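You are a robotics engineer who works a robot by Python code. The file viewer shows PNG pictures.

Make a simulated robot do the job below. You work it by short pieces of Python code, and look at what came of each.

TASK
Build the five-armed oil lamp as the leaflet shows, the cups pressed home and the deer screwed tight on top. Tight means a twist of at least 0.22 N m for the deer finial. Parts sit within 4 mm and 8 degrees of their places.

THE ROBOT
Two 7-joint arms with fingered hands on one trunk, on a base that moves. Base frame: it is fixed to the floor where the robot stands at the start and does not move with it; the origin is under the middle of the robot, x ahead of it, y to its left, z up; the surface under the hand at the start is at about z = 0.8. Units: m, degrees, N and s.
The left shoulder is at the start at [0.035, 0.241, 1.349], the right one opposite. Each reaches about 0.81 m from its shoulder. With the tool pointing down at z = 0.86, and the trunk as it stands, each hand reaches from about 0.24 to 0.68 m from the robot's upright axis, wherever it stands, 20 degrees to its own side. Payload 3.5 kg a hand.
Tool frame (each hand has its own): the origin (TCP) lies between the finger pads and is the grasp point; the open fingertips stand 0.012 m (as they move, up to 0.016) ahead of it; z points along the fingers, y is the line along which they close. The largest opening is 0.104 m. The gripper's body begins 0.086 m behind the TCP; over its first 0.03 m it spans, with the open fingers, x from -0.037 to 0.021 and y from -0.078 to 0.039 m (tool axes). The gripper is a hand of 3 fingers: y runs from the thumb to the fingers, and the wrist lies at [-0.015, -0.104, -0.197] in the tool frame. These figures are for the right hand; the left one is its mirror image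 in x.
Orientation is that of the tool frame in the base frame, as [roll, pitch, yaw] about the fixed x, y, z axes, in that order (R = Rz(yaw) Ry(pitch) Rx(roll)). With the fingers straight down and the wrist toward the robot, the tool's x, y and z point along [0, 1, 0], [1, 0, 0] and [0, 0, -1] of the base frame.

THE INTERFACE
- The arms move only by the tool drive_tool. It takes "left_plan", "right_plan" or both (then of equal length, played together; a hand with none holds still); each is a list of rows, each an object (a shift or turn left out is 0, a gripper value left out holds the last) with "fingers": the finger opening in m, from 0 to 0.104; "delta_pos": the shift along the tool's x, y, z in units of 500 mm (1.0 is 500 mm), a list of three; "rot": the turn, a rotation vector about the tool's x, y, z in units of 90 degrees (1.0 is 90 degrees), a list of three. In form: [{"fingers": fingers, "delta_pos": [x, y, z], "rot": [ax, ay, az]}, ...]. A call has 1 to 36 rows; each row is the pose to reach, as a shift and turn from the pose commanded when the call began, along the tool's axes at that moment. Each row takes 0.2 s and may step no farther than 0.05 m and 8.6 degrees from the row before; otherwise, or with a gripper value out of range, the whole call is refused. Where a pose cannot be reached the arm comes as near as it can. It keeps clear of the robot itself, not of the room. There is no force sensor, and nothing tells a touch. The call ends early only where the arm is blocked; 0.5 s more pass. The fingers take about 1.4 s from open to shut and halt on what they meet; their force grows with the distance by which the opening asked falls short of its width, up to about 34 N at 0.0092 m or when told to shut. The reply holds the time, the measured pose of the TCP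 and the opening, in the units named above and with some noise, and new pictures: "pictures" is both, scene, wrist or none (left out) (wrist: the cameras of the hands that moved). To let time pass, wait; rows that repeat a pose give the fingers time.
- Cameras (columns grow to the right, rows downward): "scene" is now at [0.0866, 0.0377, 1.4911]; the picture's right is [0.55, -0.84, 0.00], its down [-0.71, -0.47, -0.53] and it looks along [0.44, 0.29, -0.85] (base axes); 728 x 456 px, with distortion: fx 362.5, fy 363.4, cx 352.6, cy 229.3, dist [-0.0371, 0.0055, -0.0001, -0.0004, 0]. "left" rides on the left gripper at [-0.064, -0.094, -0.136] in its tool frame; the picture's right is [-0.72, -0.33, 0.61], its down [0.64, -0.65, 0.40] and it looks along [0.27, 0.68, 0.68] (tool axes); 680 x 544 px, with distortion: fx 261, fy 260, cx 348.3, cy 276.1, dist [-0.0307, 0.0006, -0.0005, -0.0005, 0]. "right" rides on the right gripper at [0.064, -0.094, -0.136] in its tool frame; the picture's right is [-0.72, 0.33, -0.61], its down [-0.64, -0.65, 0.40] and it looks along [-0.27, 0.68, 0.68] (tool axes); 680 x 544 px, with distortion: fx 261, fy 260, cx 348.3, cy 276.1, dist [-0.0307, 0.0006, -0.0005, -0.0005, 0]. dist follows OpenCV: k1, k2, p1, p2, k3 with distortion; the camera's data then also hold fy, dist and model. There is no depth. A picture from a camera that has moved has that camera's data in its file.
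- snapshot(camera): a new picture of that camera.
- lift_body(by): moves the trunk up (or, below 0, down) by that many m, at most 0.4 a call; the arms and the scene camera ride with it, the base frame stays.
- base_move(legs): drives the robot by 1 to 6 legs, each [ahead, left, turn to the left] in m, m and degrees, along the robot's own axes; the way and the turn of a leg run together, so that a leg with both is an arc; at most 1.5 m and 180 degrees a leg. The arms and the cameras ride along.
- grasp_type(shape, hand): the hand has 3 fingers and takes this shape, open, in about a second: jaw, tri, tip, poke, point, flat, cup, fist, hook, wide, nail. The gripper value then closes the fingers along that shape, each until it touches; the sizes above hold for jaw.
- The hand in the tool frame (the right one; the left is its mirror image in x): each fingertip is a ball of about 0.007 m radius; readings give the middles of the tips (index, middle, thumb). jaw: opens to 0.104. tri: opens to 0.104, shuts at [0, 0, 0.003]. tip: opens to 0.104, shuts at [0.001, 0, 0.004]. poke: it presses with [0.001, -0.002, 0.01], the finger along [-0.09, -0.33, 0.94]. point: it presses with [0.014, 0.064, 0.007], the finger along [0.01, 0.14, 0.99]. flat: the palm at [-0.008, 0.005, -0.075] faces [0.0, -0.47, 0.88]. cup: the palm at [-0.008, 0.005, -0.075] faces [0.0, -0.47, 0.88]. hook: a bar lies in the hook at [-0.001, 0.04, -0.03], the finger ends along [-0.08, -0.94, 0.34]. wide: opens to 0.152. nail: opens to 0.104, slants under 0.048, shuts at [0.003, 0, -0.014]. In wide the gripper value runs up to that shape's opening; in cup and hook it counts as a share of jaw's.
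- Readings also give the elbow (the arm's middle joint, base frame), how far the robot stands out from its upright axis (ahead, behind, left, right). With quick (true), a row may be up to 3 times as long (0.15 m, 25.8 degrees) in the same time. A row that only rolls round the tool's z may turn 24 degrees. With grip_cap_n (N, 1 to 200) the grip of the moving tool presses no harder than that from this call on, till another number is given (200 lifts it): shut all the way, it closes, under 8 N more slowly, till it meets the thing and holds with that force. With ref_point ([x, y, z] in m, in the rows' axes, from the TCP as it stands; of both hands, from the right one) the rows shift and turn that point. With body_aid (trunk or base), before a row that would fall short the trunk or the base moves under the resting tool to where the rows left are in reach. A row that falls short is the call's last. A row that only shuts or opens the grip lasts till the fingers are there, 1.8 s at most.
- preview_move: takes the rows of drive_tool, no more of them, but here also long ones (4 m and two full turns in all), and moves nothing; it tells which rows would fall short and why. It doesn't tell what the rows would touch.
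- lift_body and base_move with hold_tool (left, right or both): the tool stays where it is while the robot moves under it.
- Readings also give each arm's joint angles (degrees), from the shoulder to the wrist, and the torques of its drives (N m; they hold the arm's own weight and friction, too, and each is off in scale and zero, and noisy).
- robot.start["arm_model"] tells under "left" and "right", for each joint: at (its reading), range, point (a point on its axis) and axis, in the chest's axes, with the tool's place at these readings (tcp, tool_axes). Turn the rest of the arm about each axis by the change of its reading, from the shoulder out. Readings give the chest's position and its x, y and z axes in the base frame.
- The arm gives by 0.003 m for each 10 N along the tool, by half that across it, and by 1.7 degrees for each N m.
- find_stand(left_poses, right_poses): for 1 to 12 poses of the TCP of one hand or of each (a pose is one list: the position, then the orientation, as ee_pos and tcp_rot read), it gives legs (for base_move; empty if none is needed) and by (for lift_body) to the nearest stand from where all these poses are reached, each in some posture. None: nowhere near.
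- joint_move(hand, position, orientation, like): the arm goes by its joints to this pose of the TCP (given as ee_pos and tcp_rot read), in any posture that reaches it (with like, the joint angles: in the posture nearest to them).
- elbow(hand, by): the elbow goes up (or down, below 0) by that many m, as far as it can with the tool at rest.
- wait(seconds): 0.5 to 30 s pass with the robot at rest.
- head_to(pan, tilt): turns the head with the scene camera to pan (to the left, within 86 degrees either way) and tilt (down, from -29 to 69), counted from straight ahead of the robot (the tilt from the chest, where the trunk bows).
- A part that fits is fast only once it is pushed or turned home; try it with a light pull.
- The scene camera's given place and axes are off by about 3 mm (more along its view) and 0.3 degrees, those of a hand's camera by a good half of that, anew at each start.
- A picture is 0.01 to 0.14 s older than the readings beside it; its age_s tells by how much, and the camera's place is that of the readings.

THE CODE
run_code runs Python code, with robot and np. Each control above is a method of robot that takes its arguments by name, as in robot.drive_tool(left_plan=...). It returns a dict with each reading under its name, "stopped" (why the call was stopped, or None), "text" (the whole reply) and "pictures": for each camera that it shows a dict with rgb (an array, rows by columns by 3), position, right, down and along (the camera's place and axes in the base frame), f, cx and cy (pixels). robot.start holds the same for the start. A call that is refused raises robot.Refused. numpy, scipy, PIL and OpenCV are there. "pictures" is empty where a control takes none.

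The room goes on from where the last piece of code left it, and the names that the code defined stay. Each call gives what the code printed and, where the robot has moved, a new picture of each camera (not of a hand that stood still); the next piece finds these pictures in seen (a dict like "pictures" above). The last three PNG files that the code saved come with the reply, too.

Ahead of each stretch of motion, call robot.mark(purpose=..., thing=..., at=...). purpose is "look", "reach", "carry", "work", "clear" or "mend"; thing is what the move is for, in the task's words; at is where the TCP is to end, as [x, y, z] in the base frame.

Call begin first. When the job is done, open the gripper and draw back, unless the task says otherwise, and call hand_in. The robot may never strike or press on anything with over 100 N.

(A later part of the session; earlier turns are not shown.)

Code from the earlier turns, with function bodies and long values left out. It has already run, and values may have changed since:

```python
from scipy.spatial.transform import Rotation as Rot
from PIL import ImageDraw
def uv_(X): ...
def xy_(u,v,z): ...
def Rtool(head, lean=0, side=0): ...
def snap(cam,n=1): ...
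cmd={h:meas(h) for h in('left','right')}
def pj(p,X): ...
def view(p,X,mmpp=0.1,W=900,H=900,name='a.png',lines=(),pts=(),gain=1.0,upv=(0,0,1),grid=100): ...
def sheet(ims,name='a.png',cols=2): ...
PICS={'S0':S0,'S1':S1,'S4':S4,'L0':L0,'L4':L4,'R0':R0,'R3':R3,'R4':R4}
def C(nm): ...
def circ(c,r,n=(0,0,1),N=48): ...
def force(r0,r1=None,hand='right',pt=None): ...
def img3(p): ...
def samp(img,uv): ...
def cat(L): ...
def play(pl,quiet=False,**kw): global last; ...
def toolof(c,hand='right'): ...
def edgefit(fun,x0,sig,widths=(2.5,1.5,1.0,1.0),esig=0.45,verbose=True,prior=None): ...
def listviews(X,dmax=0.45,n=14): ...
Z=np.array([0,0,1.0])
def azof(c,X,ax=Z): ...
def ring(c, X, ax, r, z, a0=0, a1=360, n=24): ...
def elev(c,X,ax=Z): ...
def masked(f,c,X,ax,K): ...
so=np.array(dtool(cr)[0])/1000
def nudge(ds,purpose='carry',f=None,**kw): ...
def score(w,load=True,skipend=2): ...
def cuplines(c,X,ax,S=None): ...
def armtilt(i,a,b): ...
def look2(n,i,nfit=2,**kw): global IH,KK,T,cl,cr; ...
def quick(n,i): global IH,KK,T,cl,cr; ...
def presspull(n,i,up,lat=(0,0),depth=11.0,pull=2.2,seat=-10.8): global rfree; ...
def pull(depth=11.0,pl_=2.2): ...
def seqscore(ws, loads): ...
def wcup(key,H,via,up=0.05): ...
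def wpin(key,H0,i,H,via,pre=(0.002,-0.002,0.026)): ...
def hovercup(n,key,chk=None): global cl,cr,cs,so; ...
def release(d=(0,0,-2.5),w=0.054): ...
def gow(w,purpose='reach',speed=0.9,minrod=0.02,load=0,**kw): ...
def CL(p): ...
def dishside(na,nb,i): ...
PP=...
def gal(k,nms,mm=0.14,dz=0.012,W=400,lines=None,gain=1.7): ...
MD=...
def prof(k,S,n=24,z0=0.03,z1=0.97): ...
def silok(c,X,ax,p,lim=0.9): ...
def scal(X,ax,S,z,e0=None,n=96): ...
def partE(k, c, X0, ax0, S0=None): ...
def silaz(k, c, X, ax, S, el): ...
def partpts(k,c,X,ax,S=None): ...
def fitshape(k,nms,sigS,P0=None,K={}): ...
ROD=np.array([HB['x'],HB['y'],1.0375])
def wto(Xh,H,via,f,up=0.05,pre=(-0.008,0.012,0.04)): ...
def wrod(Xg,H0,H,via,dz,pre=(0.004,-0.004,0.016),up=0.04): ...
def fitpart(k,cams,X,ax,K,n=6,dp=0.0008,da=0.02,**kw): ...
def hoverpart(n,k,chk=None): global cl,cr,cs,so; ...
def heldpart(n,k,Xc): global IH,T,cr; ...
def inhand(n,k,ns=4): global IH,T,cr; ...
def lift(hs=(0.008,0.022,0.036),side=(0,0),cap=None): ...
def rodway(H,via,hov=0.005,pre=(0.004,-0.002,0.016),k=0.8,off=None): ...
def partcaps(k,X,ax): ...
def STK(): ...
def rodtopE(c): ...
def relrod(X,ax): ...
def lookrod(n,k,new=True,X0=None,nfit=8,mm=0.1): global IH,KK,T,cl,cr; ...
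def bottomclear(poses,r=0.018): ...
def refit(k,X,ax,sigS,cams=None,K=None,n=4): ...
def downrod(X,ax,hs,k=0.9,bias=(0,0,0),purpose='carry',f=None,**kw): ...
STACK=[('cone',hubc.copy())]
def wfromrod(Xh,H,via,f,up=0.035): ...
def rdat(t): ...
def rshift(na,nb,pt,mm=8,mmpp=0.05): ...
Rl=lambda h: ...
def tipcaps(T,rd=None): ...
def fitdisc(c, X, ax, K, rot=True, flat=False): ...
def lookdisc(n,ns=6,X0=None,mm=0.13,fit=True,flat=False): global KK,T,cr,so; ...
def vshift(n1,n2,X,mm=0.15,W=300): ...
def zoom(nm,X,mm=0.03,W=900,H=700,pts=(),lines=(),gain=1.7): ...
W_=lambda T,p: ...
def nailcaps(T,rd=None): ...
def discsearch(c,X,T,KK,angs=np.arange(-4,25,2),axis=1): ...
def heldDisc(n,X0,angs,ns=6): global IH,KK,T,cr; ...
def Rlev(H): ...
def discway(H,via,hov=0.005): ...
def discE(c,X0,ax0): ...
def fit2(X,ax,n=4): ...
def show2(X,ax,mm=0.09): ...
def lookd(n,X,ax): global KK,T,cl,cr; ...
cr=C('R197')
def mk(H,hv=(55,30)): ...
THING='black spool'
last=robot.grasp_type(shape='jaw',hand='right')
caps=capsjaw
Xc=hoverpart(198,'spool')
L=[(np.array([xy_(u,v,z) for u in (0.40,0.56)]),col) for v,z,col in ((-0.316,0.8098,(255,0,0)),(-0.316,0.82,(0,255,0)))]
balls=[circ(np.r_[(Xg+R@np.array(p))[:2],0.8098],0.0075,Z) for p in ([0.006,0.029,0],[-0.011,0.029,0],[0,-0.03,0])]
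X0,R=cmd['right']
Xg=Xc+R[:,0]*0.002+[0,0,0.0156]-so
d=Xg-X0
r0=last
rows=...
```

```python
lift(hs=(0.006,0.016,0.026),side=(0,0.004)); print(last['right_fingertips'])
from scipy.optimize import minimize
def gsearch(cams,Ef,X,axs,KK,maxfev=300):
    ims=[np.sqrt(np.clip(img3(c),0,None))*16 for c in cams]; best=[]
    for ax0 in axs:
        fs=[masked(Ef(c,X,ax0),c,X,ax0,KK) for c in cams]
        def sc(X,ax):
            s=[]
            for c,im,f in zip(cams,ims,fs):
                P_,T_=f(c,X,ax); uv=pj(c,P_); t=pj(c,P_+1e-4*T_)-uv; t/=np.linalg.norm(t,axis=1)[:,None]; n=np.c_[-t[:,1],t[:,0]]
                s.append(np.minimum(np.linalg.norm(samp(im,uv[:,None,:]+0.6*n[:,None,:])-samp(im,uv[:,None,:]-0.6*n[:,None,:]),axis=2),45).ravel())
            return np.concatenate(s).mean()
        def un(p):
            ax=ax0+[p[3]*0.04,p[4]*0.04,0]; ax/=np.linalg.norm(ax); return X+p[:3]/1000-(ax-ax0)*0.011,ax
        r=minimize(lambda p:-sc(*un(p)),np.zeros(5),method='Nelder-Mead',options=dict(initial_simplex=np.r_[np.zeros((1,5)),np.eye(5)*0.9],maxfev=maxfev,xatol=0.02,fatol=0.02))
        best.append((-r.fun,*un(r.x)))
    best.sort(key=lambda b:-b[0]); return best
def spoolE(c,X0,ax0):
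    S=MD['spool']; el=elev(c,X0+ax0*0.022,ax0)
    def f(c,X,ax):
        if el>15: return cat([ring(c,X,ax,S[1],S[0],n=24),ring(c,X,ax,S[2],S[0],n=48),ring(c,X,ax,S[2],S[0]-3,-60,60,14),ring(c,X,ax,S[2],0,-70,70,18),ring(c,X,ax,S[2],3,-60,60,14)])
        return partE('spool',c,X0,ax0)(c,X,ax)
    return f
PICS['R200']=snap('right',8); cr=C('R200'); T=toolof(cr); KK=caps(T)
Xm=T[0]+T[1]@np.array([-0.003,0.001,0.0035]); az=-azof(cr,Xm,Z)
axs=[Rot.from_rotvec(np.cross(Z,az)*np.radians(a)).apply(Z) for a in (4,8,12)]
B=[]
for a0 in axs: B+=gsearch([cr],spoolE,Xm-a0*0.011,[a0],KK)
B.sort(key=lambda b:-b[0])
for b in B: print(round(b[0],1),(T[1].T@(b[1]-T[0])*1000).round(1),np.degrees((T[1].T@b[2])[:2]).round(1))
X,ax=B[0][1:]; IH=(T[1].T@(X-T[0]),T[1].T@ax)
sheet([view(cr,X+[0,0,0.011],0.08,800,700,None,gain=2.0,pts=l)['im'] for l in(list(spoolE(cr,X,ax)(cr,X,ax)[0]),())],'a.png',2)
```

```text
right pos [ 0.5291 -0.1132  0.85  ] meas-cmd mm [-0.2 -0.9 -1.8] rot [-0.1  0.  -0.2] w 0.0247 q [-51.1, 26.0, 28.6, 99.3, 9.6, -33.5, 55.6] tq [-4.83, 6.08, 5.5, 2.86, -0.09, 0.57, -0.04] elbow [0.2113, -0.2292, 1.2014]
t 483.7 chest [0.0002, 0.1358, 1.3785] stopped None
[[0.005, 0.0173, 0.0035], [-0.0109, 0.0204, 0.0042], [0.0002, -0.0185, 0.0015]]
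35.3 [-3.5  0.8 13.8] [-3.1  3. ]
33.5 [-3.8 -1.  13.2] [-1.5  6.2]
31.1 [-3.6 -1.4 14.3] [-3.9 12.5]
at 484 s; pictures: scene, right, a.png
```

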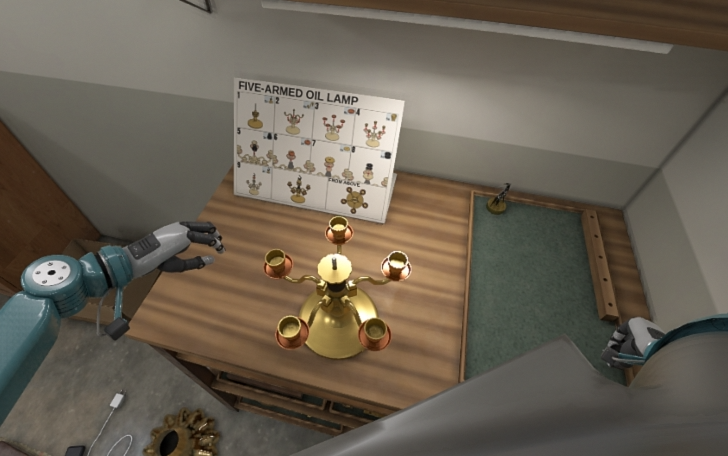

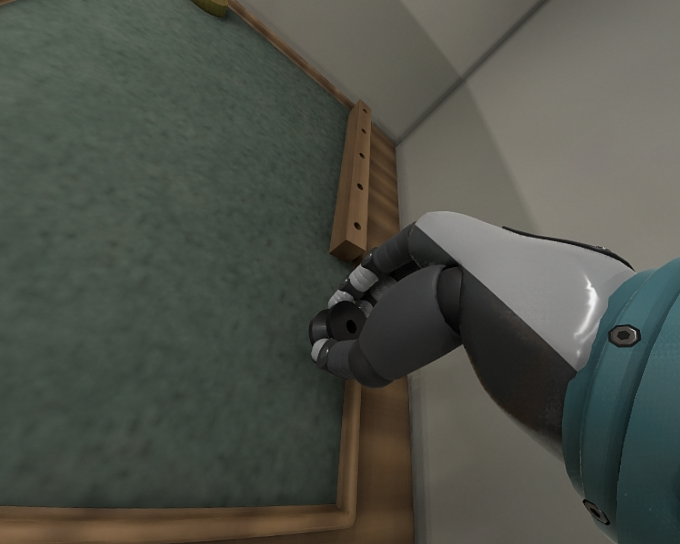

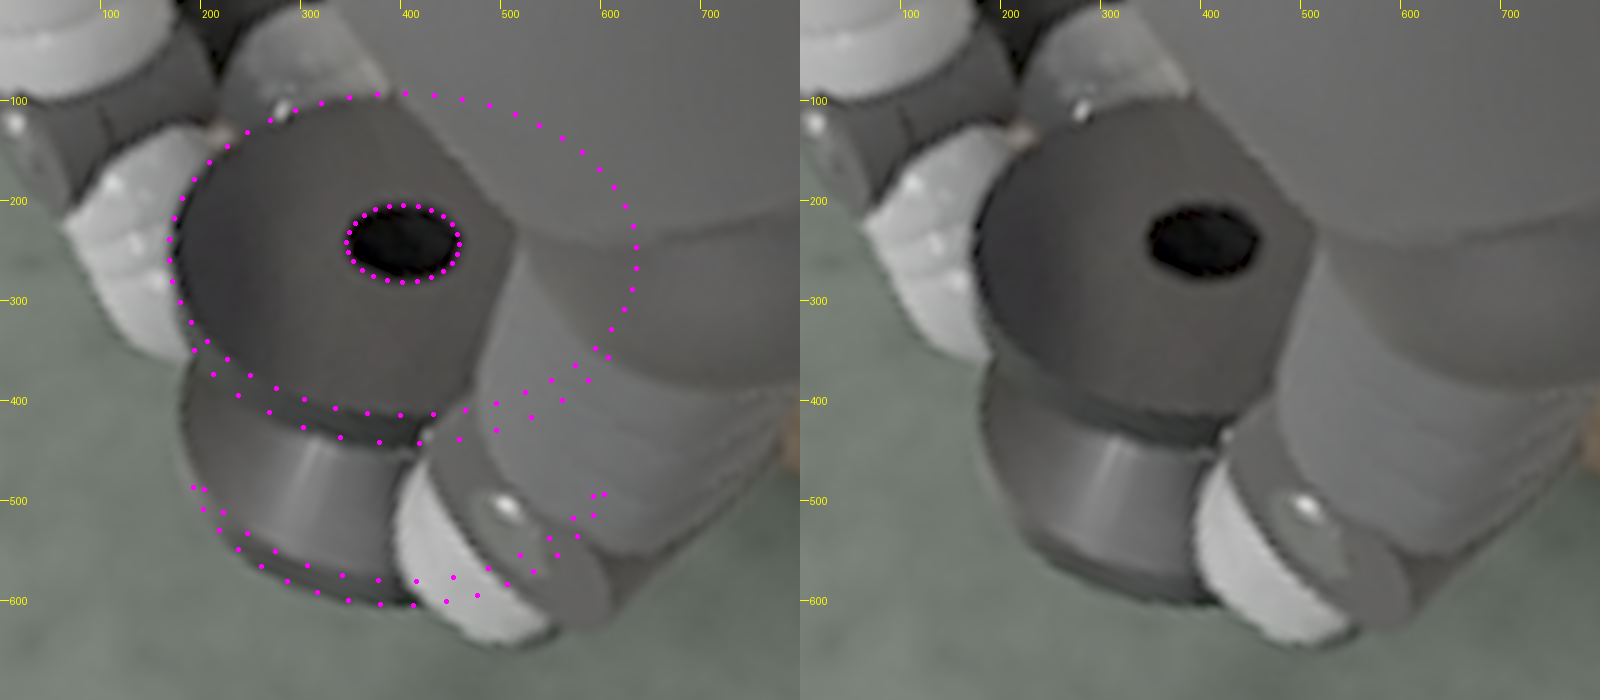

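```python
IH=(np.array([-0.0038,0.0018,0.0155]),IH[1])
OFF=np.array([-0.3,1.0,-1.0])/1000
w=rodway(68,[((0.525,-0.07,0.895),Rtool(6)),((0.49,0.13,0.975),Rtool(30)),((0.47,0.28,1.045),Rtool(48)),((0.385,0.365,1.074),Rtool(64))],hov=0.0055,k=0.9)
print(score(w))
gow(w,'carry',speed=0.75,minrod=-1); print(last['right_fingertips'])
X,ax=lookrod(201,'spool',mm=0.1)
```

```text
{'n': 18, 'marg': np.float64(11.1), 'q2': 48, 'v': np.float64(-0.305), 'rod': np.float64(-0.01), 'cups': np.float64(0.034), 'end': array([ 23.,  26., -42., 129.,  10., -93.,  37.])}
20 rows; every row is in reach
right fingertips at the last pose, as now bent (base frame): [[0.32, 0.401, 1.056], [0.336, 0.398, 1.055], [0.311, 0.366, 1.055]]
rod 0.010
right pos [0.3191 0.3838 1.0584] meas-cmd mm [ 0.2 -0.2 -0.8] rot [-0.02  0.03  0.17] w 0.0238 q [20.9, 24.9, -40.2, 129.0, 8.9, -92.9, 34.9] tq [7.77, 1.7, 4.43, 3.62, -0.22, 0.86, -0.1] elbow [0.3651, 0.0412, 1.1194]
t 488.2 chest [0.0002, 0.1358, 1.3787] stopped None
[[0.0068, 0.0158, 0.004], [-0.0107, 0.0186, 0.0032], [-0.0002, -0.0182, 0.002]]
edge rms px 0.34 used ['205/253'] max prior dev 1.4
R201 [-0.6 -0.9  0.8] [ 0.   -0.17 -0.06]
edge rms px 0.27 used ['137/159'] max prior dev 0.6
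L201 [-0.2 -0.4 -0.1] [-0.02 -0.03  0.01]
by hand: bottom - rod top mm [0.68 0.75 3.6 ] tilt [0.5 0.3]
scores [47.5, 47.4, 47.4, 47.4, 47.3, 43.3, 43.2, 43.1] sd [0.12 0.15 0.12] [0.4 0.4]
bottom - rod top mm [-0.63 -0.7   4.76] tilt [1.9 1.4]
seen-cmd (array([ 0.4,  1.8, -2.9]), array([-0.11,  0.12,  0.31])) in hand [-3.2  0.  14.2] [-4.   4.5]
at 488 s; pictures: scene, right, a.png
```

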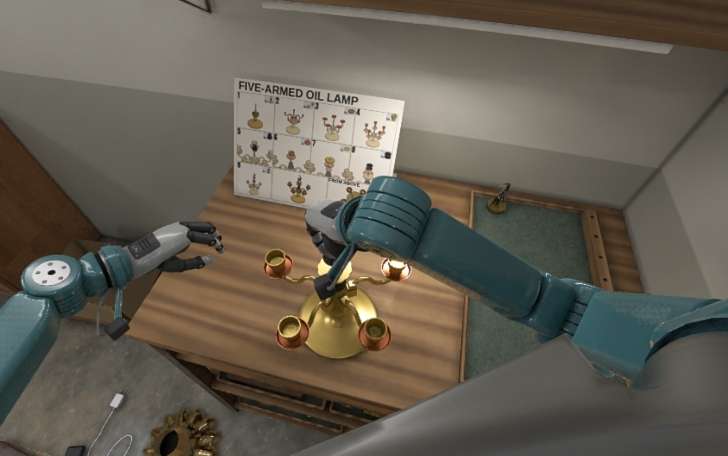

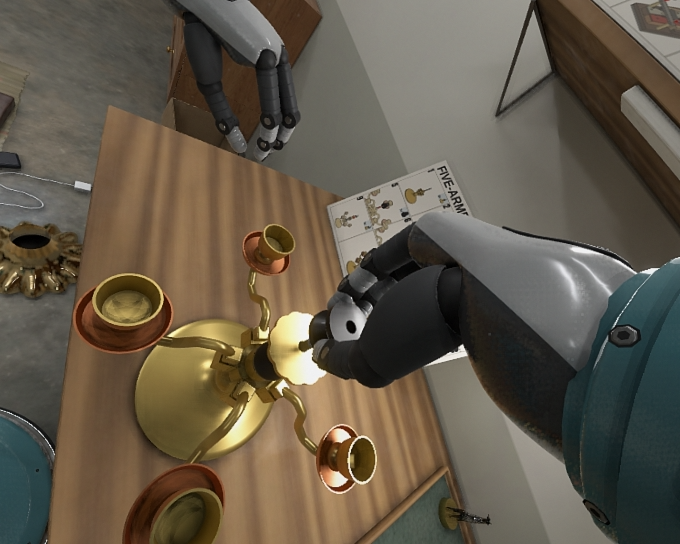

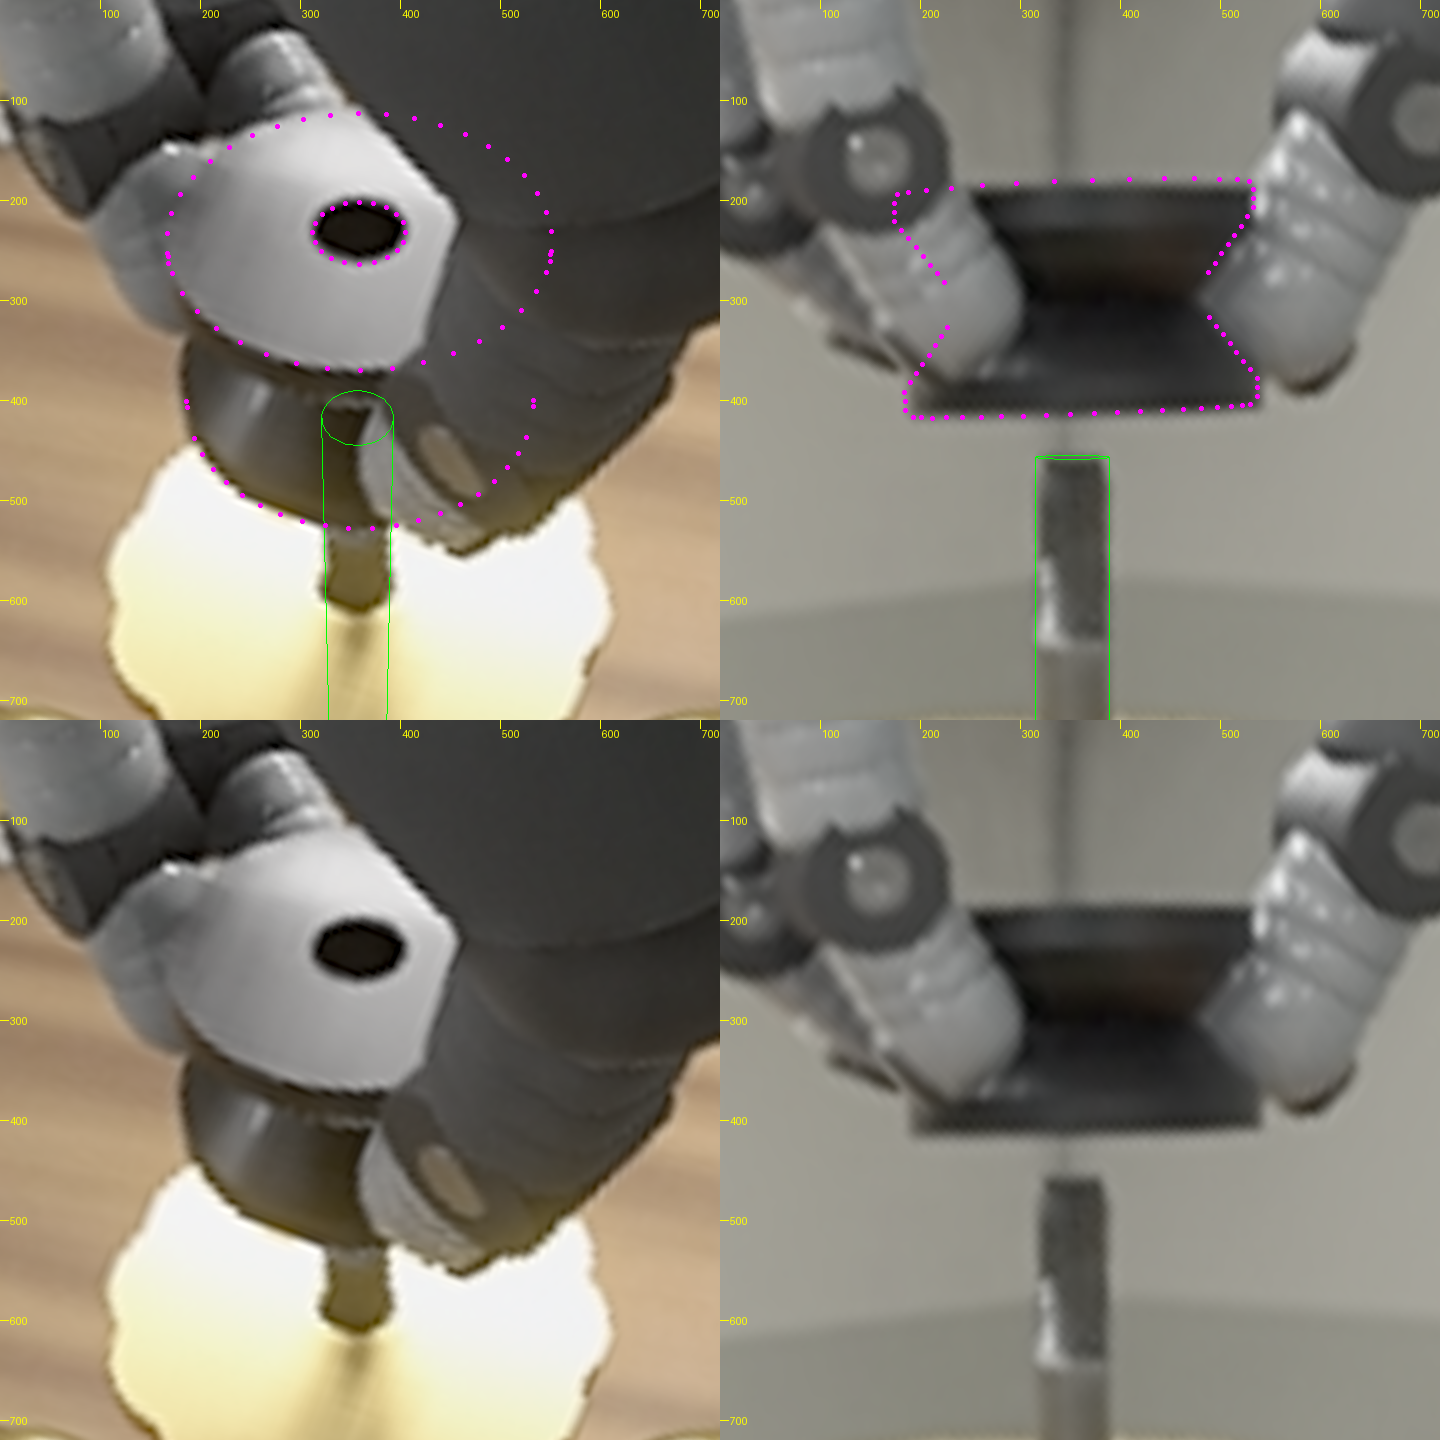

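```python
rfree=last
X=ROD+np.array([-0.6,-0.8,4.7])/1000; ax=np.array([0.012,0.014,1.0]); ax/=np.linalg.norm(ax)
downrod(X,ax,[3.2,1.6,0,-1.6,-3.2])
X,ax=lookrod(202,'spool',mm=0.1)
```

```text
right pos [0.3188 0.384  1.0491] meas-cmd mm [-0.5 -0.6 -2.1] rot [-0.34  0.05  0.2 ] w 0.0238 q [19.8, 25.2, -41.0, 128.6, 7.2, -91.1, 35.1] tq [6.81, 1.02, 3.88, 3.93, -0.3, 0.72, -0.04] elbow [0.3595, 0.0385, 1.1159]
t 490.1 chest [0.0001, 0.1358, 1.3787] stopped None
force [-0.0084  0.7117 -0.3046] [[0.0068, 0.0158, 0.004], [-0.0107, 0.0186, 0.0032], [-0.0002, -0.0182, 0.002]]
edge rms px 0.39 used ['212/249'] max prior dev 1.9
R202 [ 0.2 -1.4 -0.1] [ 0.06 -0.23 -0.09]
edge rms px 0.30 used ['138/159'] max prior dev 0.7
L202 [-0.2 -0.5 -0. ] [-0.02 -0.04  0.03]
by hand: bottom - rod top mm [-0.77 -0.67 -1.77] tilt [1.3 0.9]
scores [42.7, 42.5, 42.5, 42.5, 42.4, 42.4, 42.4, 42.4] sd [0.15 0.22 0.13] [0.4 0.4]
bottom - rod top mm [ 0.03  0.57 -2.68] tilt [ 1.3 -0.5]
seen-cmd (array([-0.3,  1.1, -1.5]), array([-0.39,  0.15,  0.39])) in hand [-3.4  1.4 15.2] [-4.5  3.3]
at 490 s; pictures: scene, right, a.png
```

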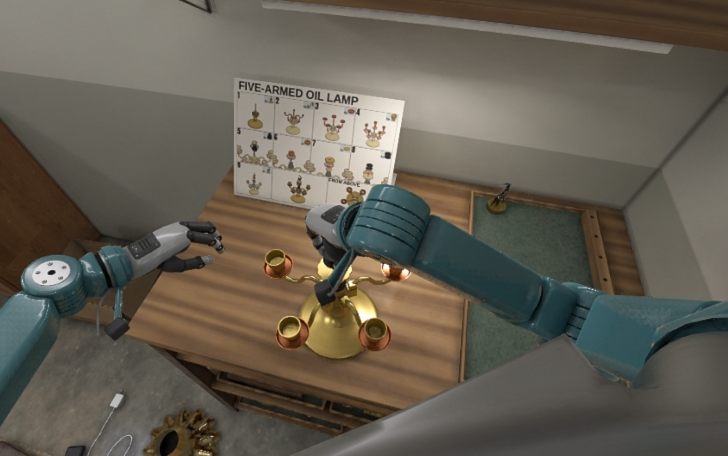

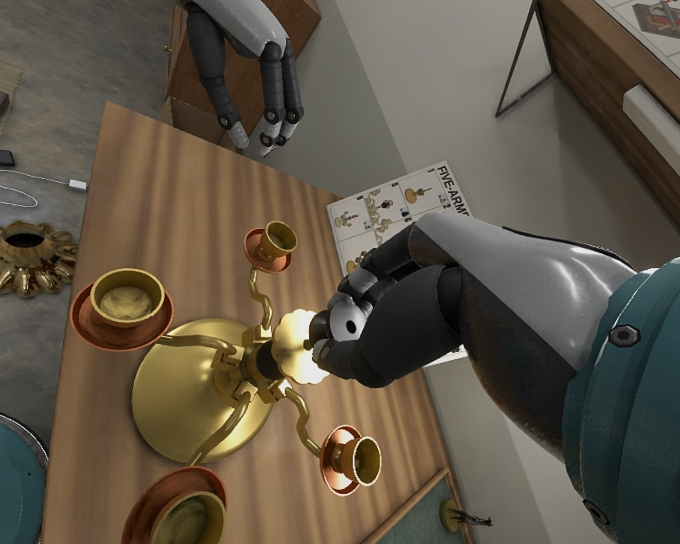

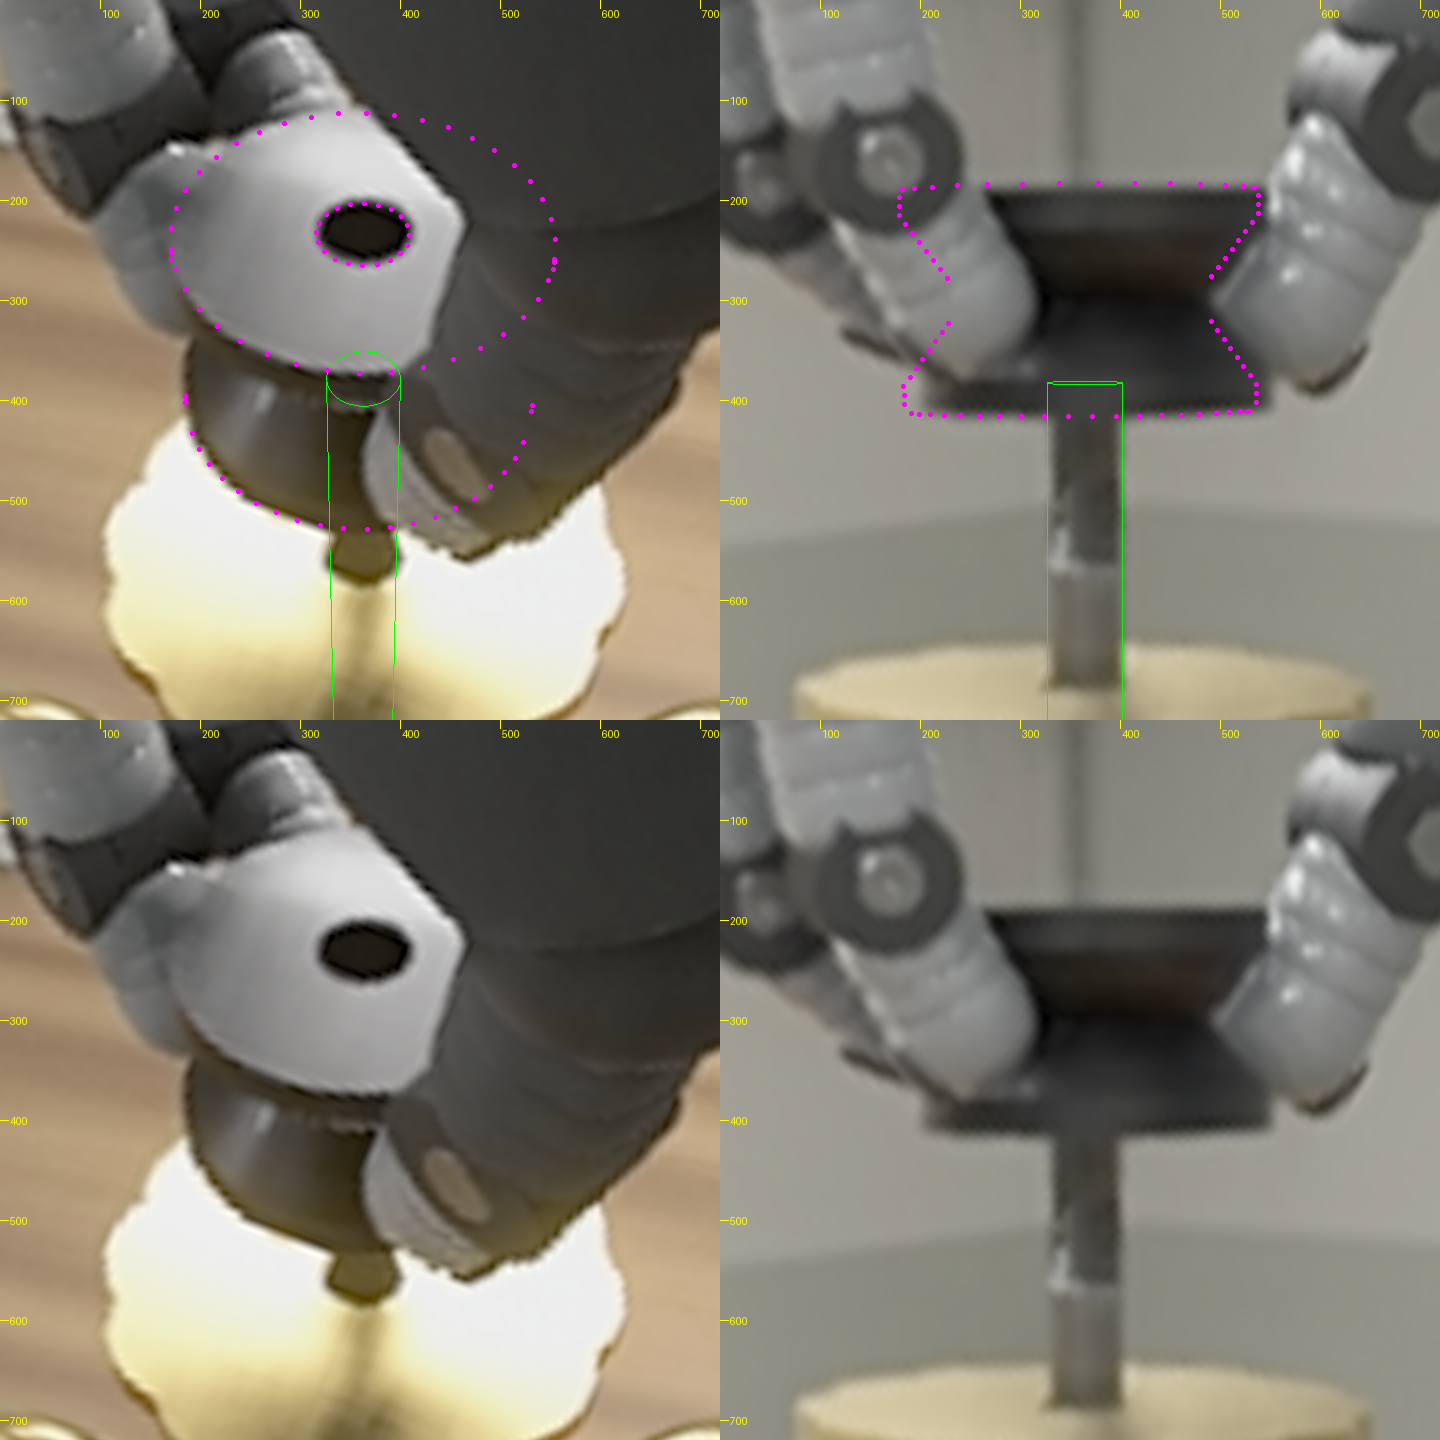

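```python
nudge([(0.4,0.55,-2),(0.5,0.7,-7),(0.5,0.7,-14),(0.5,0.7,-21),(0.5,0.7,-26),(0.5,0.7,-28.3)],'carry')
PICS['L203']=snap('left',8); PICS['R203']=snap('right',4); cl=CL(PICS['L203']); cr=C('R203')
sheet([view(c,ROD+[0,0,-0.02],0.11,800,700,None,gain=1.3)['im'] for c in (cr,cl)],'a.png',2)
```

```text
right pos [0.3181 0.3848 1.0218] meas-cmd mm [-1.7 -0.5 -1.1] rot [-0.34  0.05  0.2 ] w 0.0238 q [17.1, 25.8, -42.0, 125.3, 5.0, -85.6, 35.6] tq [6.72, 1.81, 3.92, 3.85, -0.32, 0.76, -0.04] elbow [0.357, 0.0231, 1.1142]
t 491.6 chest [0.0001, 0.1358, 1.3787] stopped None
force [-0.1997 -0.4105  0.4219] vs free [-0.1738  0.3768 -0.0058] [[0.0068, 0.0158, 0.004], [-0.0107, 0.0186, 0.0032], [-0.0002, -0.0182, 0.002]]
at 492 s; pictures: scene, right, a.png
```

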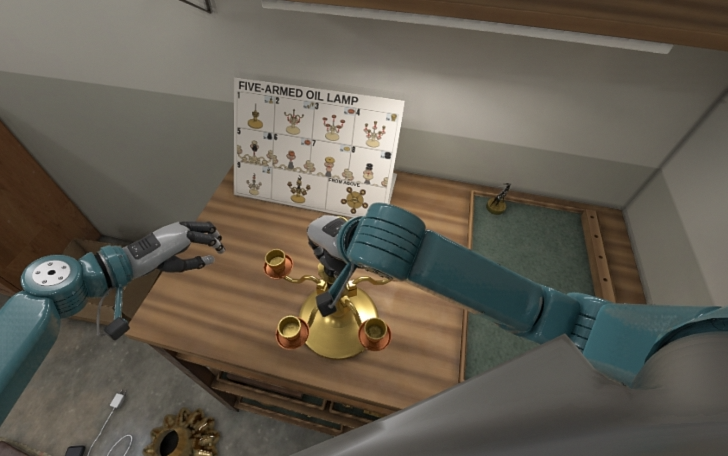

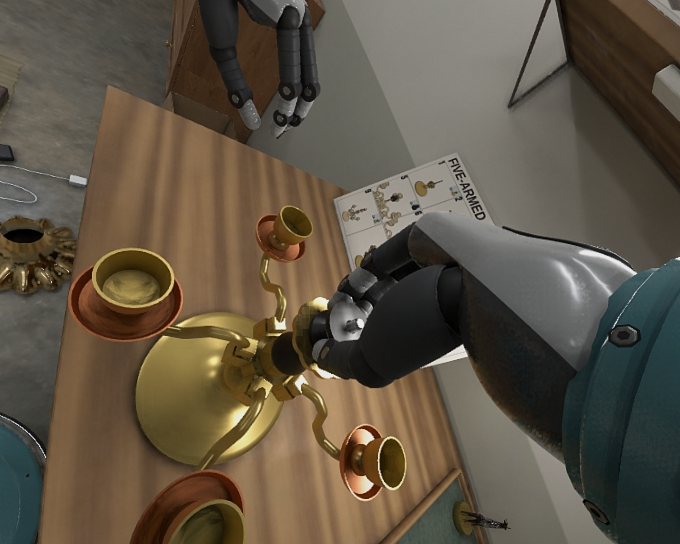

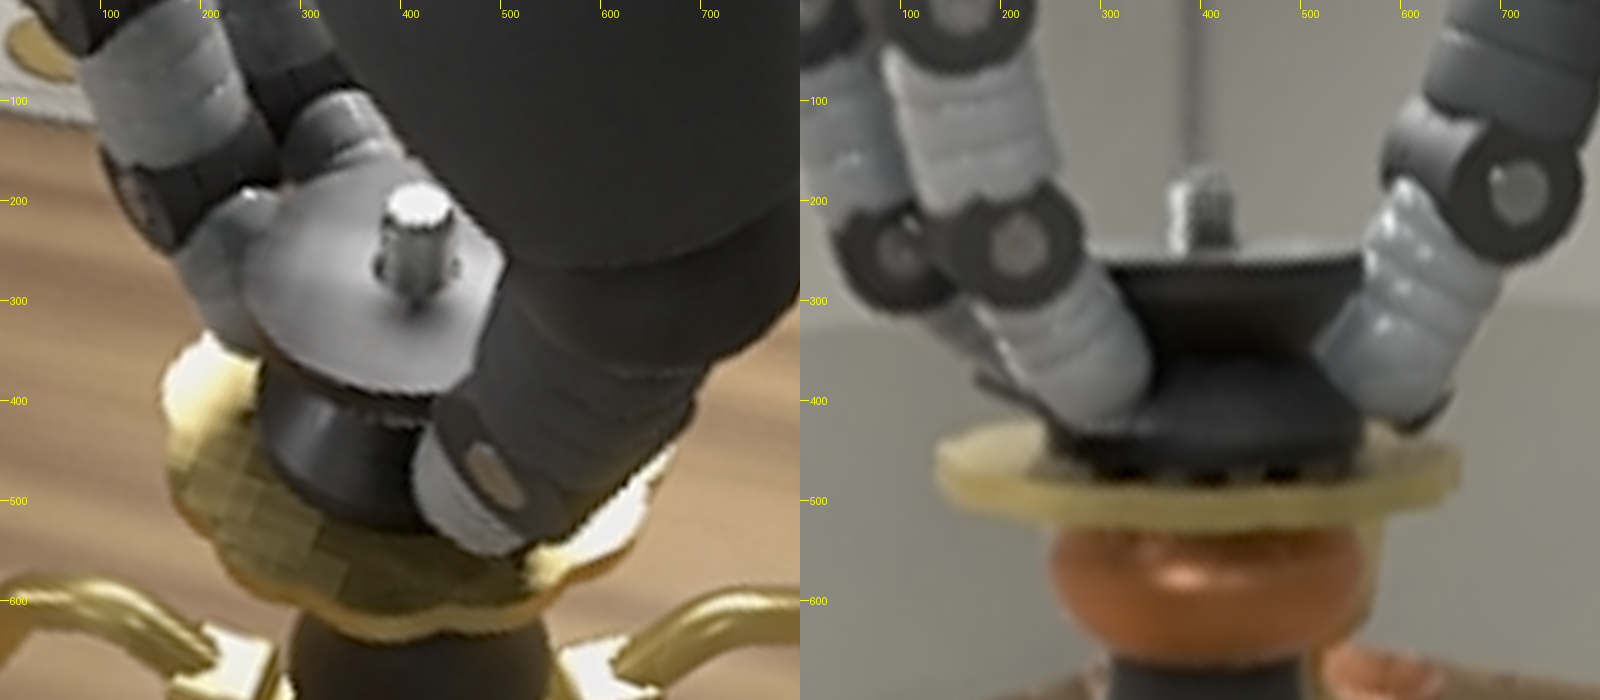

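```python
PP['deer']=np.array([0.82,0.20,0.81])
print(listviews(PP['deer']+[0,0,0.04],dmax=0.5,n=40))
nms=['R186','R175','R179','R184','R144','R143','R145','R73','R57','R113']
ims=[]
for nm in nms:
    c=C(nm); im=view(c,PP['deer']+[0,0,0.045],0.25,400,560,None,gain=1.7,grid=0)['im']; v=c['position']-PP['deer']
    ImageDraw.Draw(im).text((5,5),'%s az%.0f el%.0f'%(nm,np.degrees(np.arctan2(v[1],v[0])),elev(c,PP['deer']+[0,0,0.045])),fill=(255,255,0)); ims.append(im)
sheet(ims,'a.png',5)
```

```text
['R144:164/az-158/el51', 'R143:196/az-158/el58', 'R177:232/az-167/el23', 'R176:232/az-167/el23', 'R175:232/az-167/el23', 'R174:233/az-167/el24', 'R188:234/az-163/el22', 'R187:234/az-163/el22', 'R173:236/az-167/el25', 'R186:236/az-164/el23', 'R182:238/az-164/el26', 'R190:238/az-164/el24', 'R189:238/az-164/el24', 'R178:238/az-167/el27', 'R185:239/az-164/el24', 'R181:239/az-164/el26', 'R183:240/az-164/el26', 'R180:241/az-164/el26', 'R191:241/az-164/el25', 'R172:247/az-167/el29', 'R179:248/az-167/el30', 'R184:249/az-164/el29', 'R42:255/az-123/el33', 'R145:272/az-158/el68', 'R142:282/az-157/el68', 'R57:282/az-132/el36', 'R113:290/az175/el26', 'R72:302/az-132/el26', 'R72b:302/az-132/el26', 'R112:307/az176/el33', 'R74:321/az-132/el33', 'R89:344/az-156/el24', 'R63:352/az-137/el22', 'R122:360/az-169/el21', 'R65:369/az-138/el29', 'R43:371/az-123/el55', 'R121:373/az-169/el26', 'R71:374/az-133/el39', 'R54:392/az-126/el56', 'R192:396/az-171/el26']
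at 492 s; pictures: a.png
```

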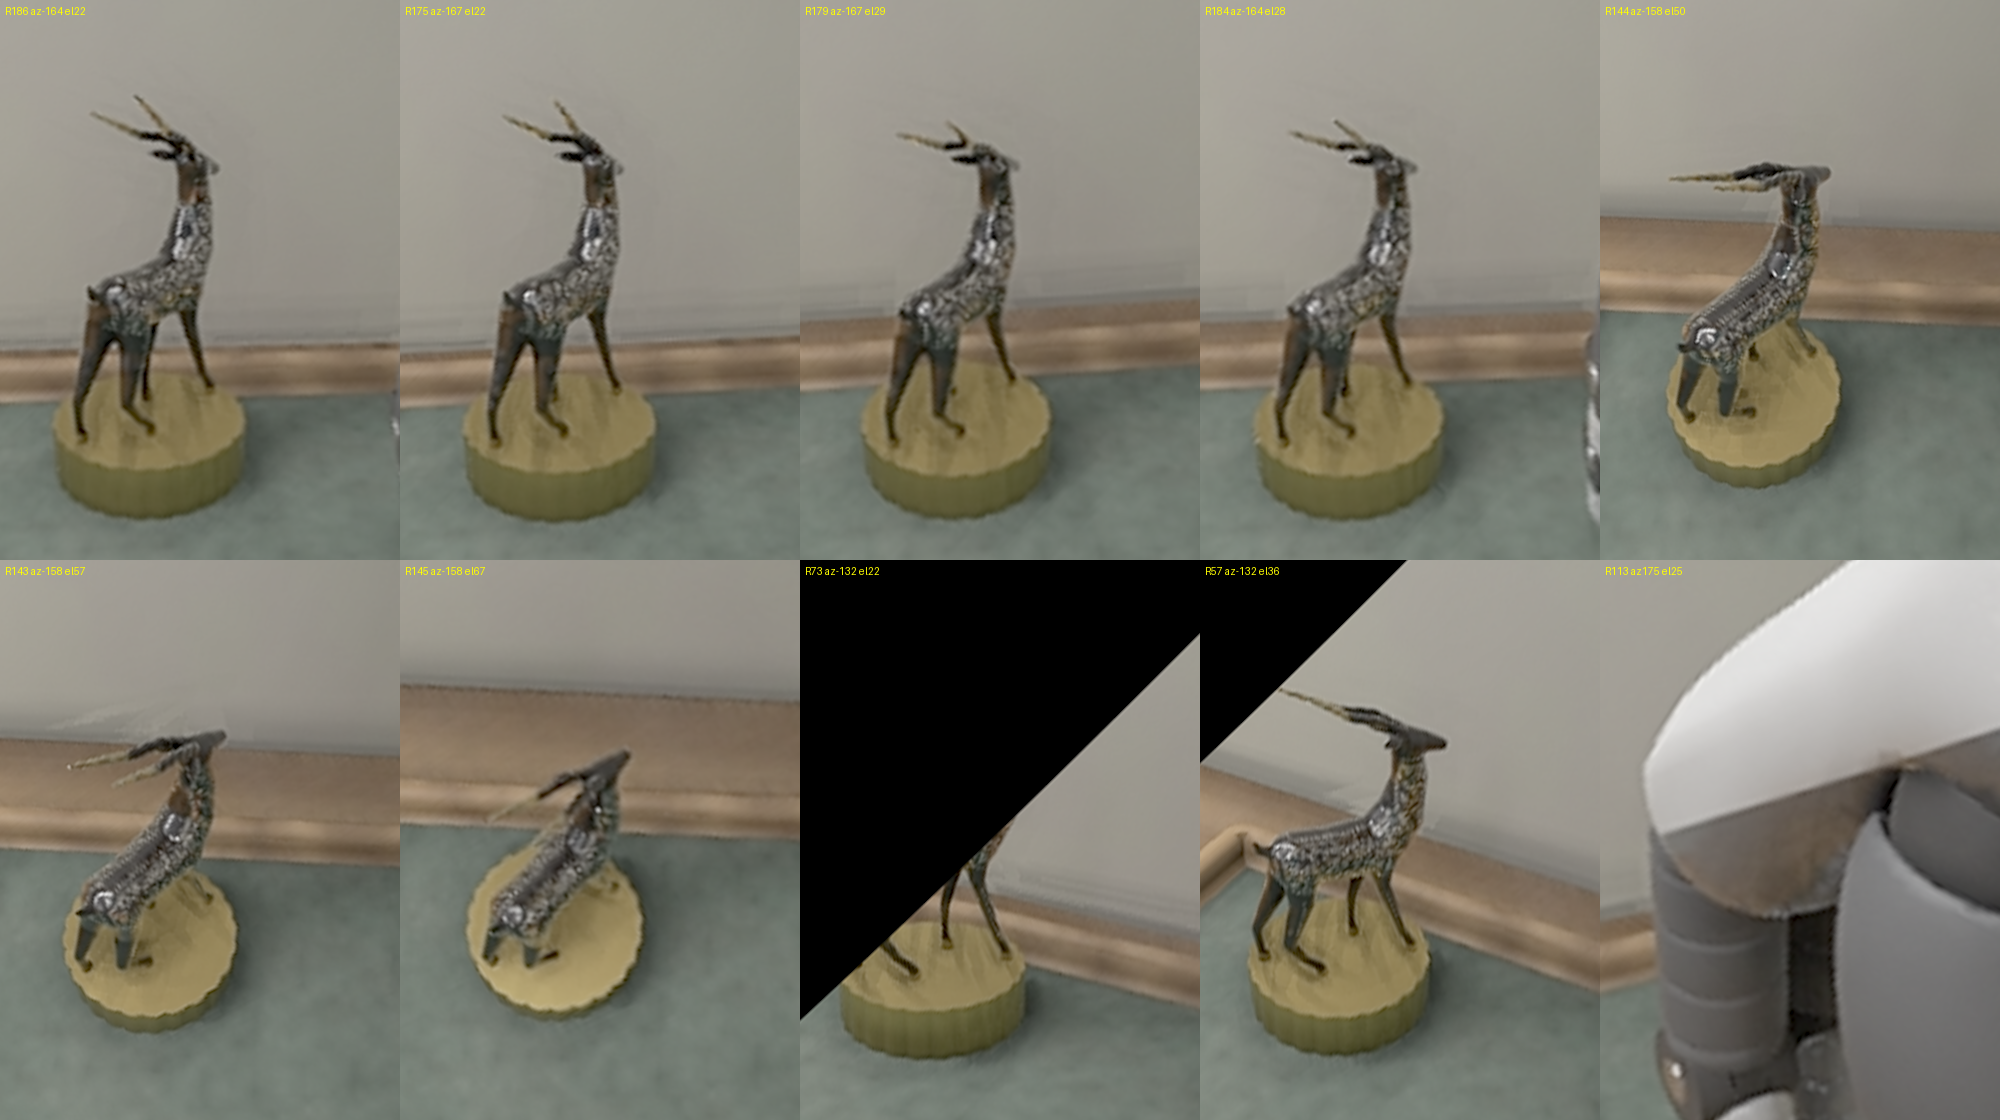

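```python
VW={nm:view(C(nm),np.array([0.82,0.20,0.81])+[0,0,0.045],0.25,400,560,None,gain=1.7,grid=0) for nm in nms}
def tri(obs):
    A=np.zeros((3,3));b=np.zeros(3);rays=[]
    for nm,(x,y) in obs.items():
        v=VW[nm]; d=v['along']+(x-v['cx'])/v['f']*v['right']+(y-v['cy'])/v['f']*v['down']; d/=np.linalg.norm(d); M=np.eye(3)-np.outer(d,d); A+=M; b+=M@v['position']; rays.append((M,v['position']))
    X=np.linalg.solve(A,b); return X,[round(1000*np.linalg.norm(M@(X-p)),1) for M,p in rays]
KP={}
KP['top']=tri({'R186':(149,422),'R184':(149,418),'R144':(154,393),'R143':(151,375),'R145':(155,368),'R57':(139,385)})
KP['hornL']=tri({'R186':(91,113),'R179':(98,134),'R184':(89,131),'R144':(70,179),'R143':(69,208),'R145':(89,261)})
KP['hornR']=tri({'R186':(135,95),'R179':(148,122),'R184':(135,120),'R144':(113,188),'R143':(114,222),'R57':(79,129)})
KP['nose']=tri({'R186':(218,169),'R184':(217,167),'R144':(230,173),'R143':(226,176),'R145':(229,193),'R57':(247,185)})
KP['tail']=tri({'R186':(88,288),'R184':(88,306),'R144':(79,347),'R143':(76,353),'R145':(91,360),'R57':(55,287)})
KP['crown']=tri({'R186':(178,134),'R184':(178,144),'R144':(185,167),'R143':(180,178),'R57':(190,160)})
for k,v in KP.items(): print(k,v)
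Xd=KP['top'][0].copy(); Xd[2]=0.81
def baseE(S):
    return lambda c,X,ax: cat([ring(c,X,ax,S[0],S[1],n=60),ring(c,X,ax,S[0],0,-75,75,24)])
cams=[C(n) for n in ('R186','R184','R144','R143','R145','R57','R73','R175')]
def basefit(x): return [(c,*baseE((x[3]*1000,x[4]*1000))(c,x[:3],Z)) for c in cams]
x,sd=edgefit(basefit,np.r_[Xd,0.024,KP['top'][0][2]-0.81],np.array([0.002,0.002,0.001,0.002,0.002]),widths=(3,2,1.5,1,1)); print(x,sd)
PP['deer']=x[:3].copy(); DB=(x[3]*1000,x[4]*1000)
sheet([view(c,PP['deer']+[0,0,0.008],0.15,480,420,None,gain=1.7,grid=0,pts=list(baseE(DB)(c,PP['deer'],Z)[0]))['im'] for c in cams],'a.png',4)
for k,v in KP.items():
    d=(v[0]-PP['deer'])*1000; print(k,'r %.1f az %.0f z %.1f'%(np.hypot(*d[:2]),np.degrees(np.arctan2(d[1],d[0])),d[2]))
print(uv_(PP['deer']))
```

```text
top (array([0.8044, 0.2081, 0.8223]), [np.float64(0.8), np.float64(1.0), np.float64(1.6), np.float64(1.1), np.float64(1.2), np.float64(1.7)])
hornL (array([0.7977, 0.2173, 0.9004]), [np.float64(0.7), np.float64(0.2), np.float64(1.1), np.float64(0.7), np.float64(0.8), np.float64(1.5)])
hornR (array([0.7929, 0.2057, 0.9058]), [np.float64(0.3), np.float64(1.0), np.float64(0.6), np.float64(1.0), np.float64(1.7), np.float64(2.1)])
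nose (array([0.8336, 0.1986, 0.8795]), [np.float64(0.9), np.float64(1.0), np.float64(0.6), np.float64(0.7), np.float64(0.6), np.float64(1.5)])
tail (array([0.7874, 0.2157, 0.8625]), [np.float64(1.4), np.float64(1.2), np.float64(1.0), np.float64(0.9), np.float64(1.4), np.float64(1.9)])
crown (array([0.8206, 0.2047, 0.8899]), [np.float64(1.9), np.float64(0.9), np.float64(1.1), np.float64(0.7), np.float64(2.5)])
edge rms px 0.39 used ['68/84', '53/84', '74/84', '50/84', '79/84', '31/84', '50/84', '61/84'] max prior dev 0.7
[0.8046 0.2079 0.8093 0.0236 0.0136] [0.0001 0.     0.0001 0.     0.0001]
top r 0.3 az 143 z 13.0
hornL r 11.6 az 126 z 91.1
hornR r 12.0 az -169 z 96.5
nose r 30.4 az -18 z 70.2
tail r 19.0 az 156 z 53.2
crown r 16.3 az -11 z 80.6
[ 0.8285 -0.0654  0.8093]
at 492 s; pictures: a.png
```

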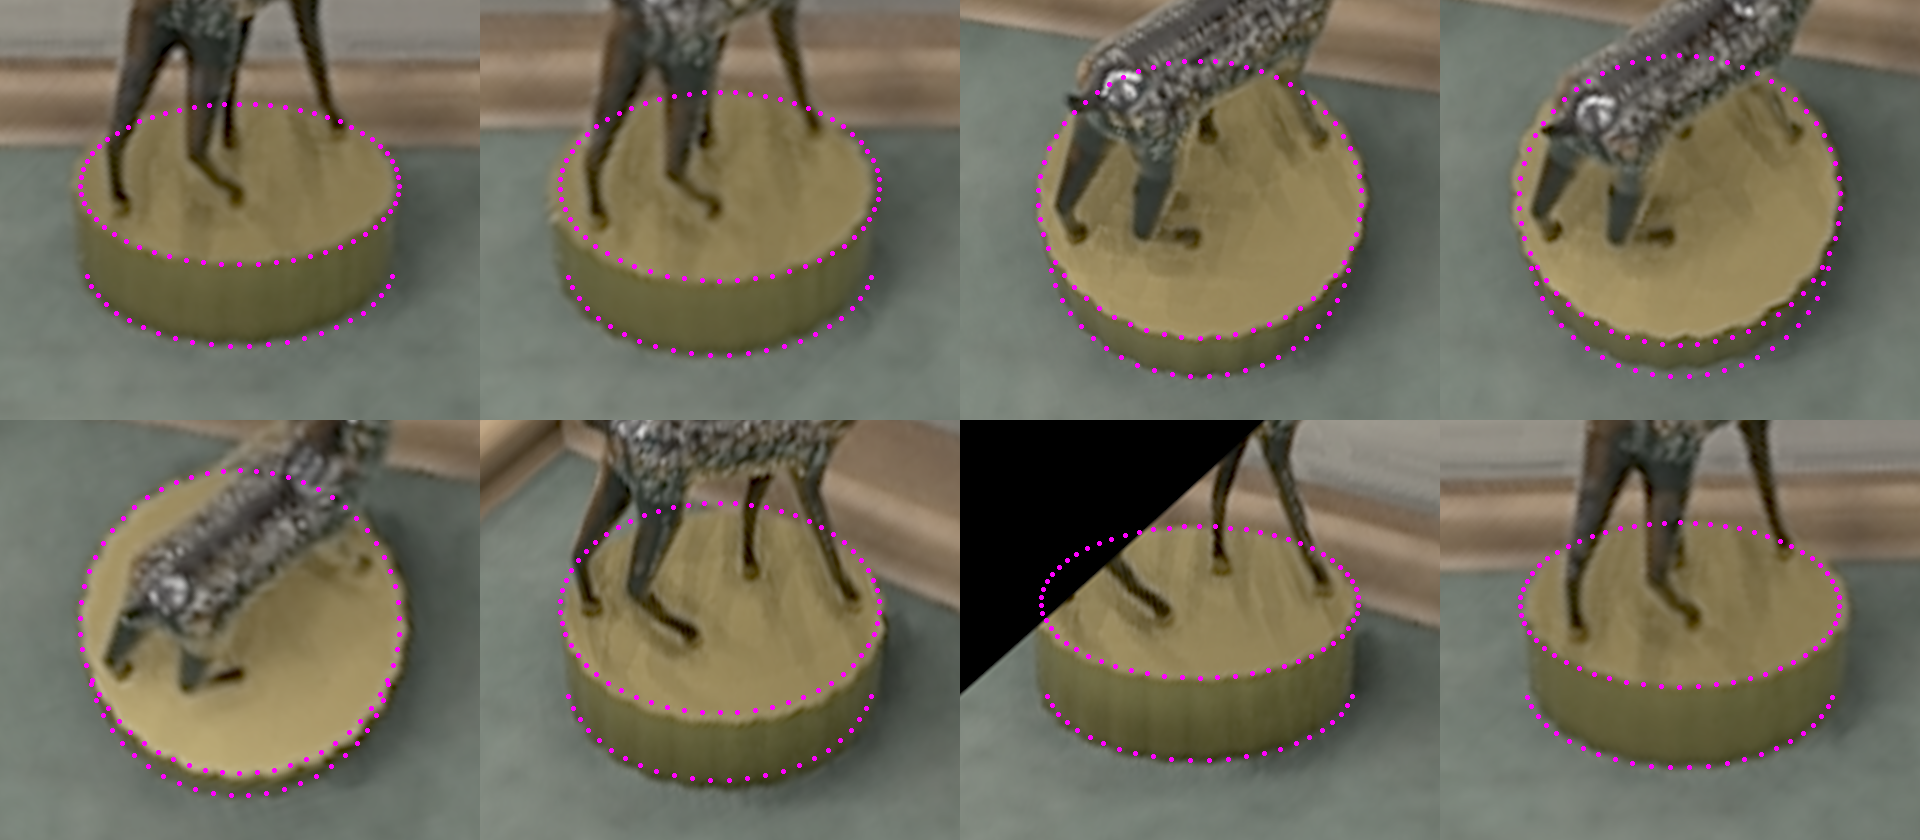

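```python
c=C('R203'); T203=toolof(c)
def toolgrid(T,x=0.0):
    L=[]
    for z in range(0,-121,-20): L.append((np.array([W_(T,[x,-70,z]),W_(T,[x,70,z])]),(255,255,0) if z%40==0 else (120,120,0)))
    for y in range(-60,61,20): L.append((np.array([W_(T,[x,y,10]),W_(T,[x,y,-120])]),(255,0,0) if y==0 else (120,120,0)))
    return L
ims=[]
for n in (203,197,169):
    Tn=toolof(C('R%d'%n)); ims.append(view(CL(PICS['L%d'%n]),W_(Tn,[0,-5,-55]),0.24,660,700,None,gain=1.8,lines=toolgrid(Tn),grid=0)['im'])
sheet(ims,'a.png',3)
```

```text
at 492 s; pictures: a.png
```

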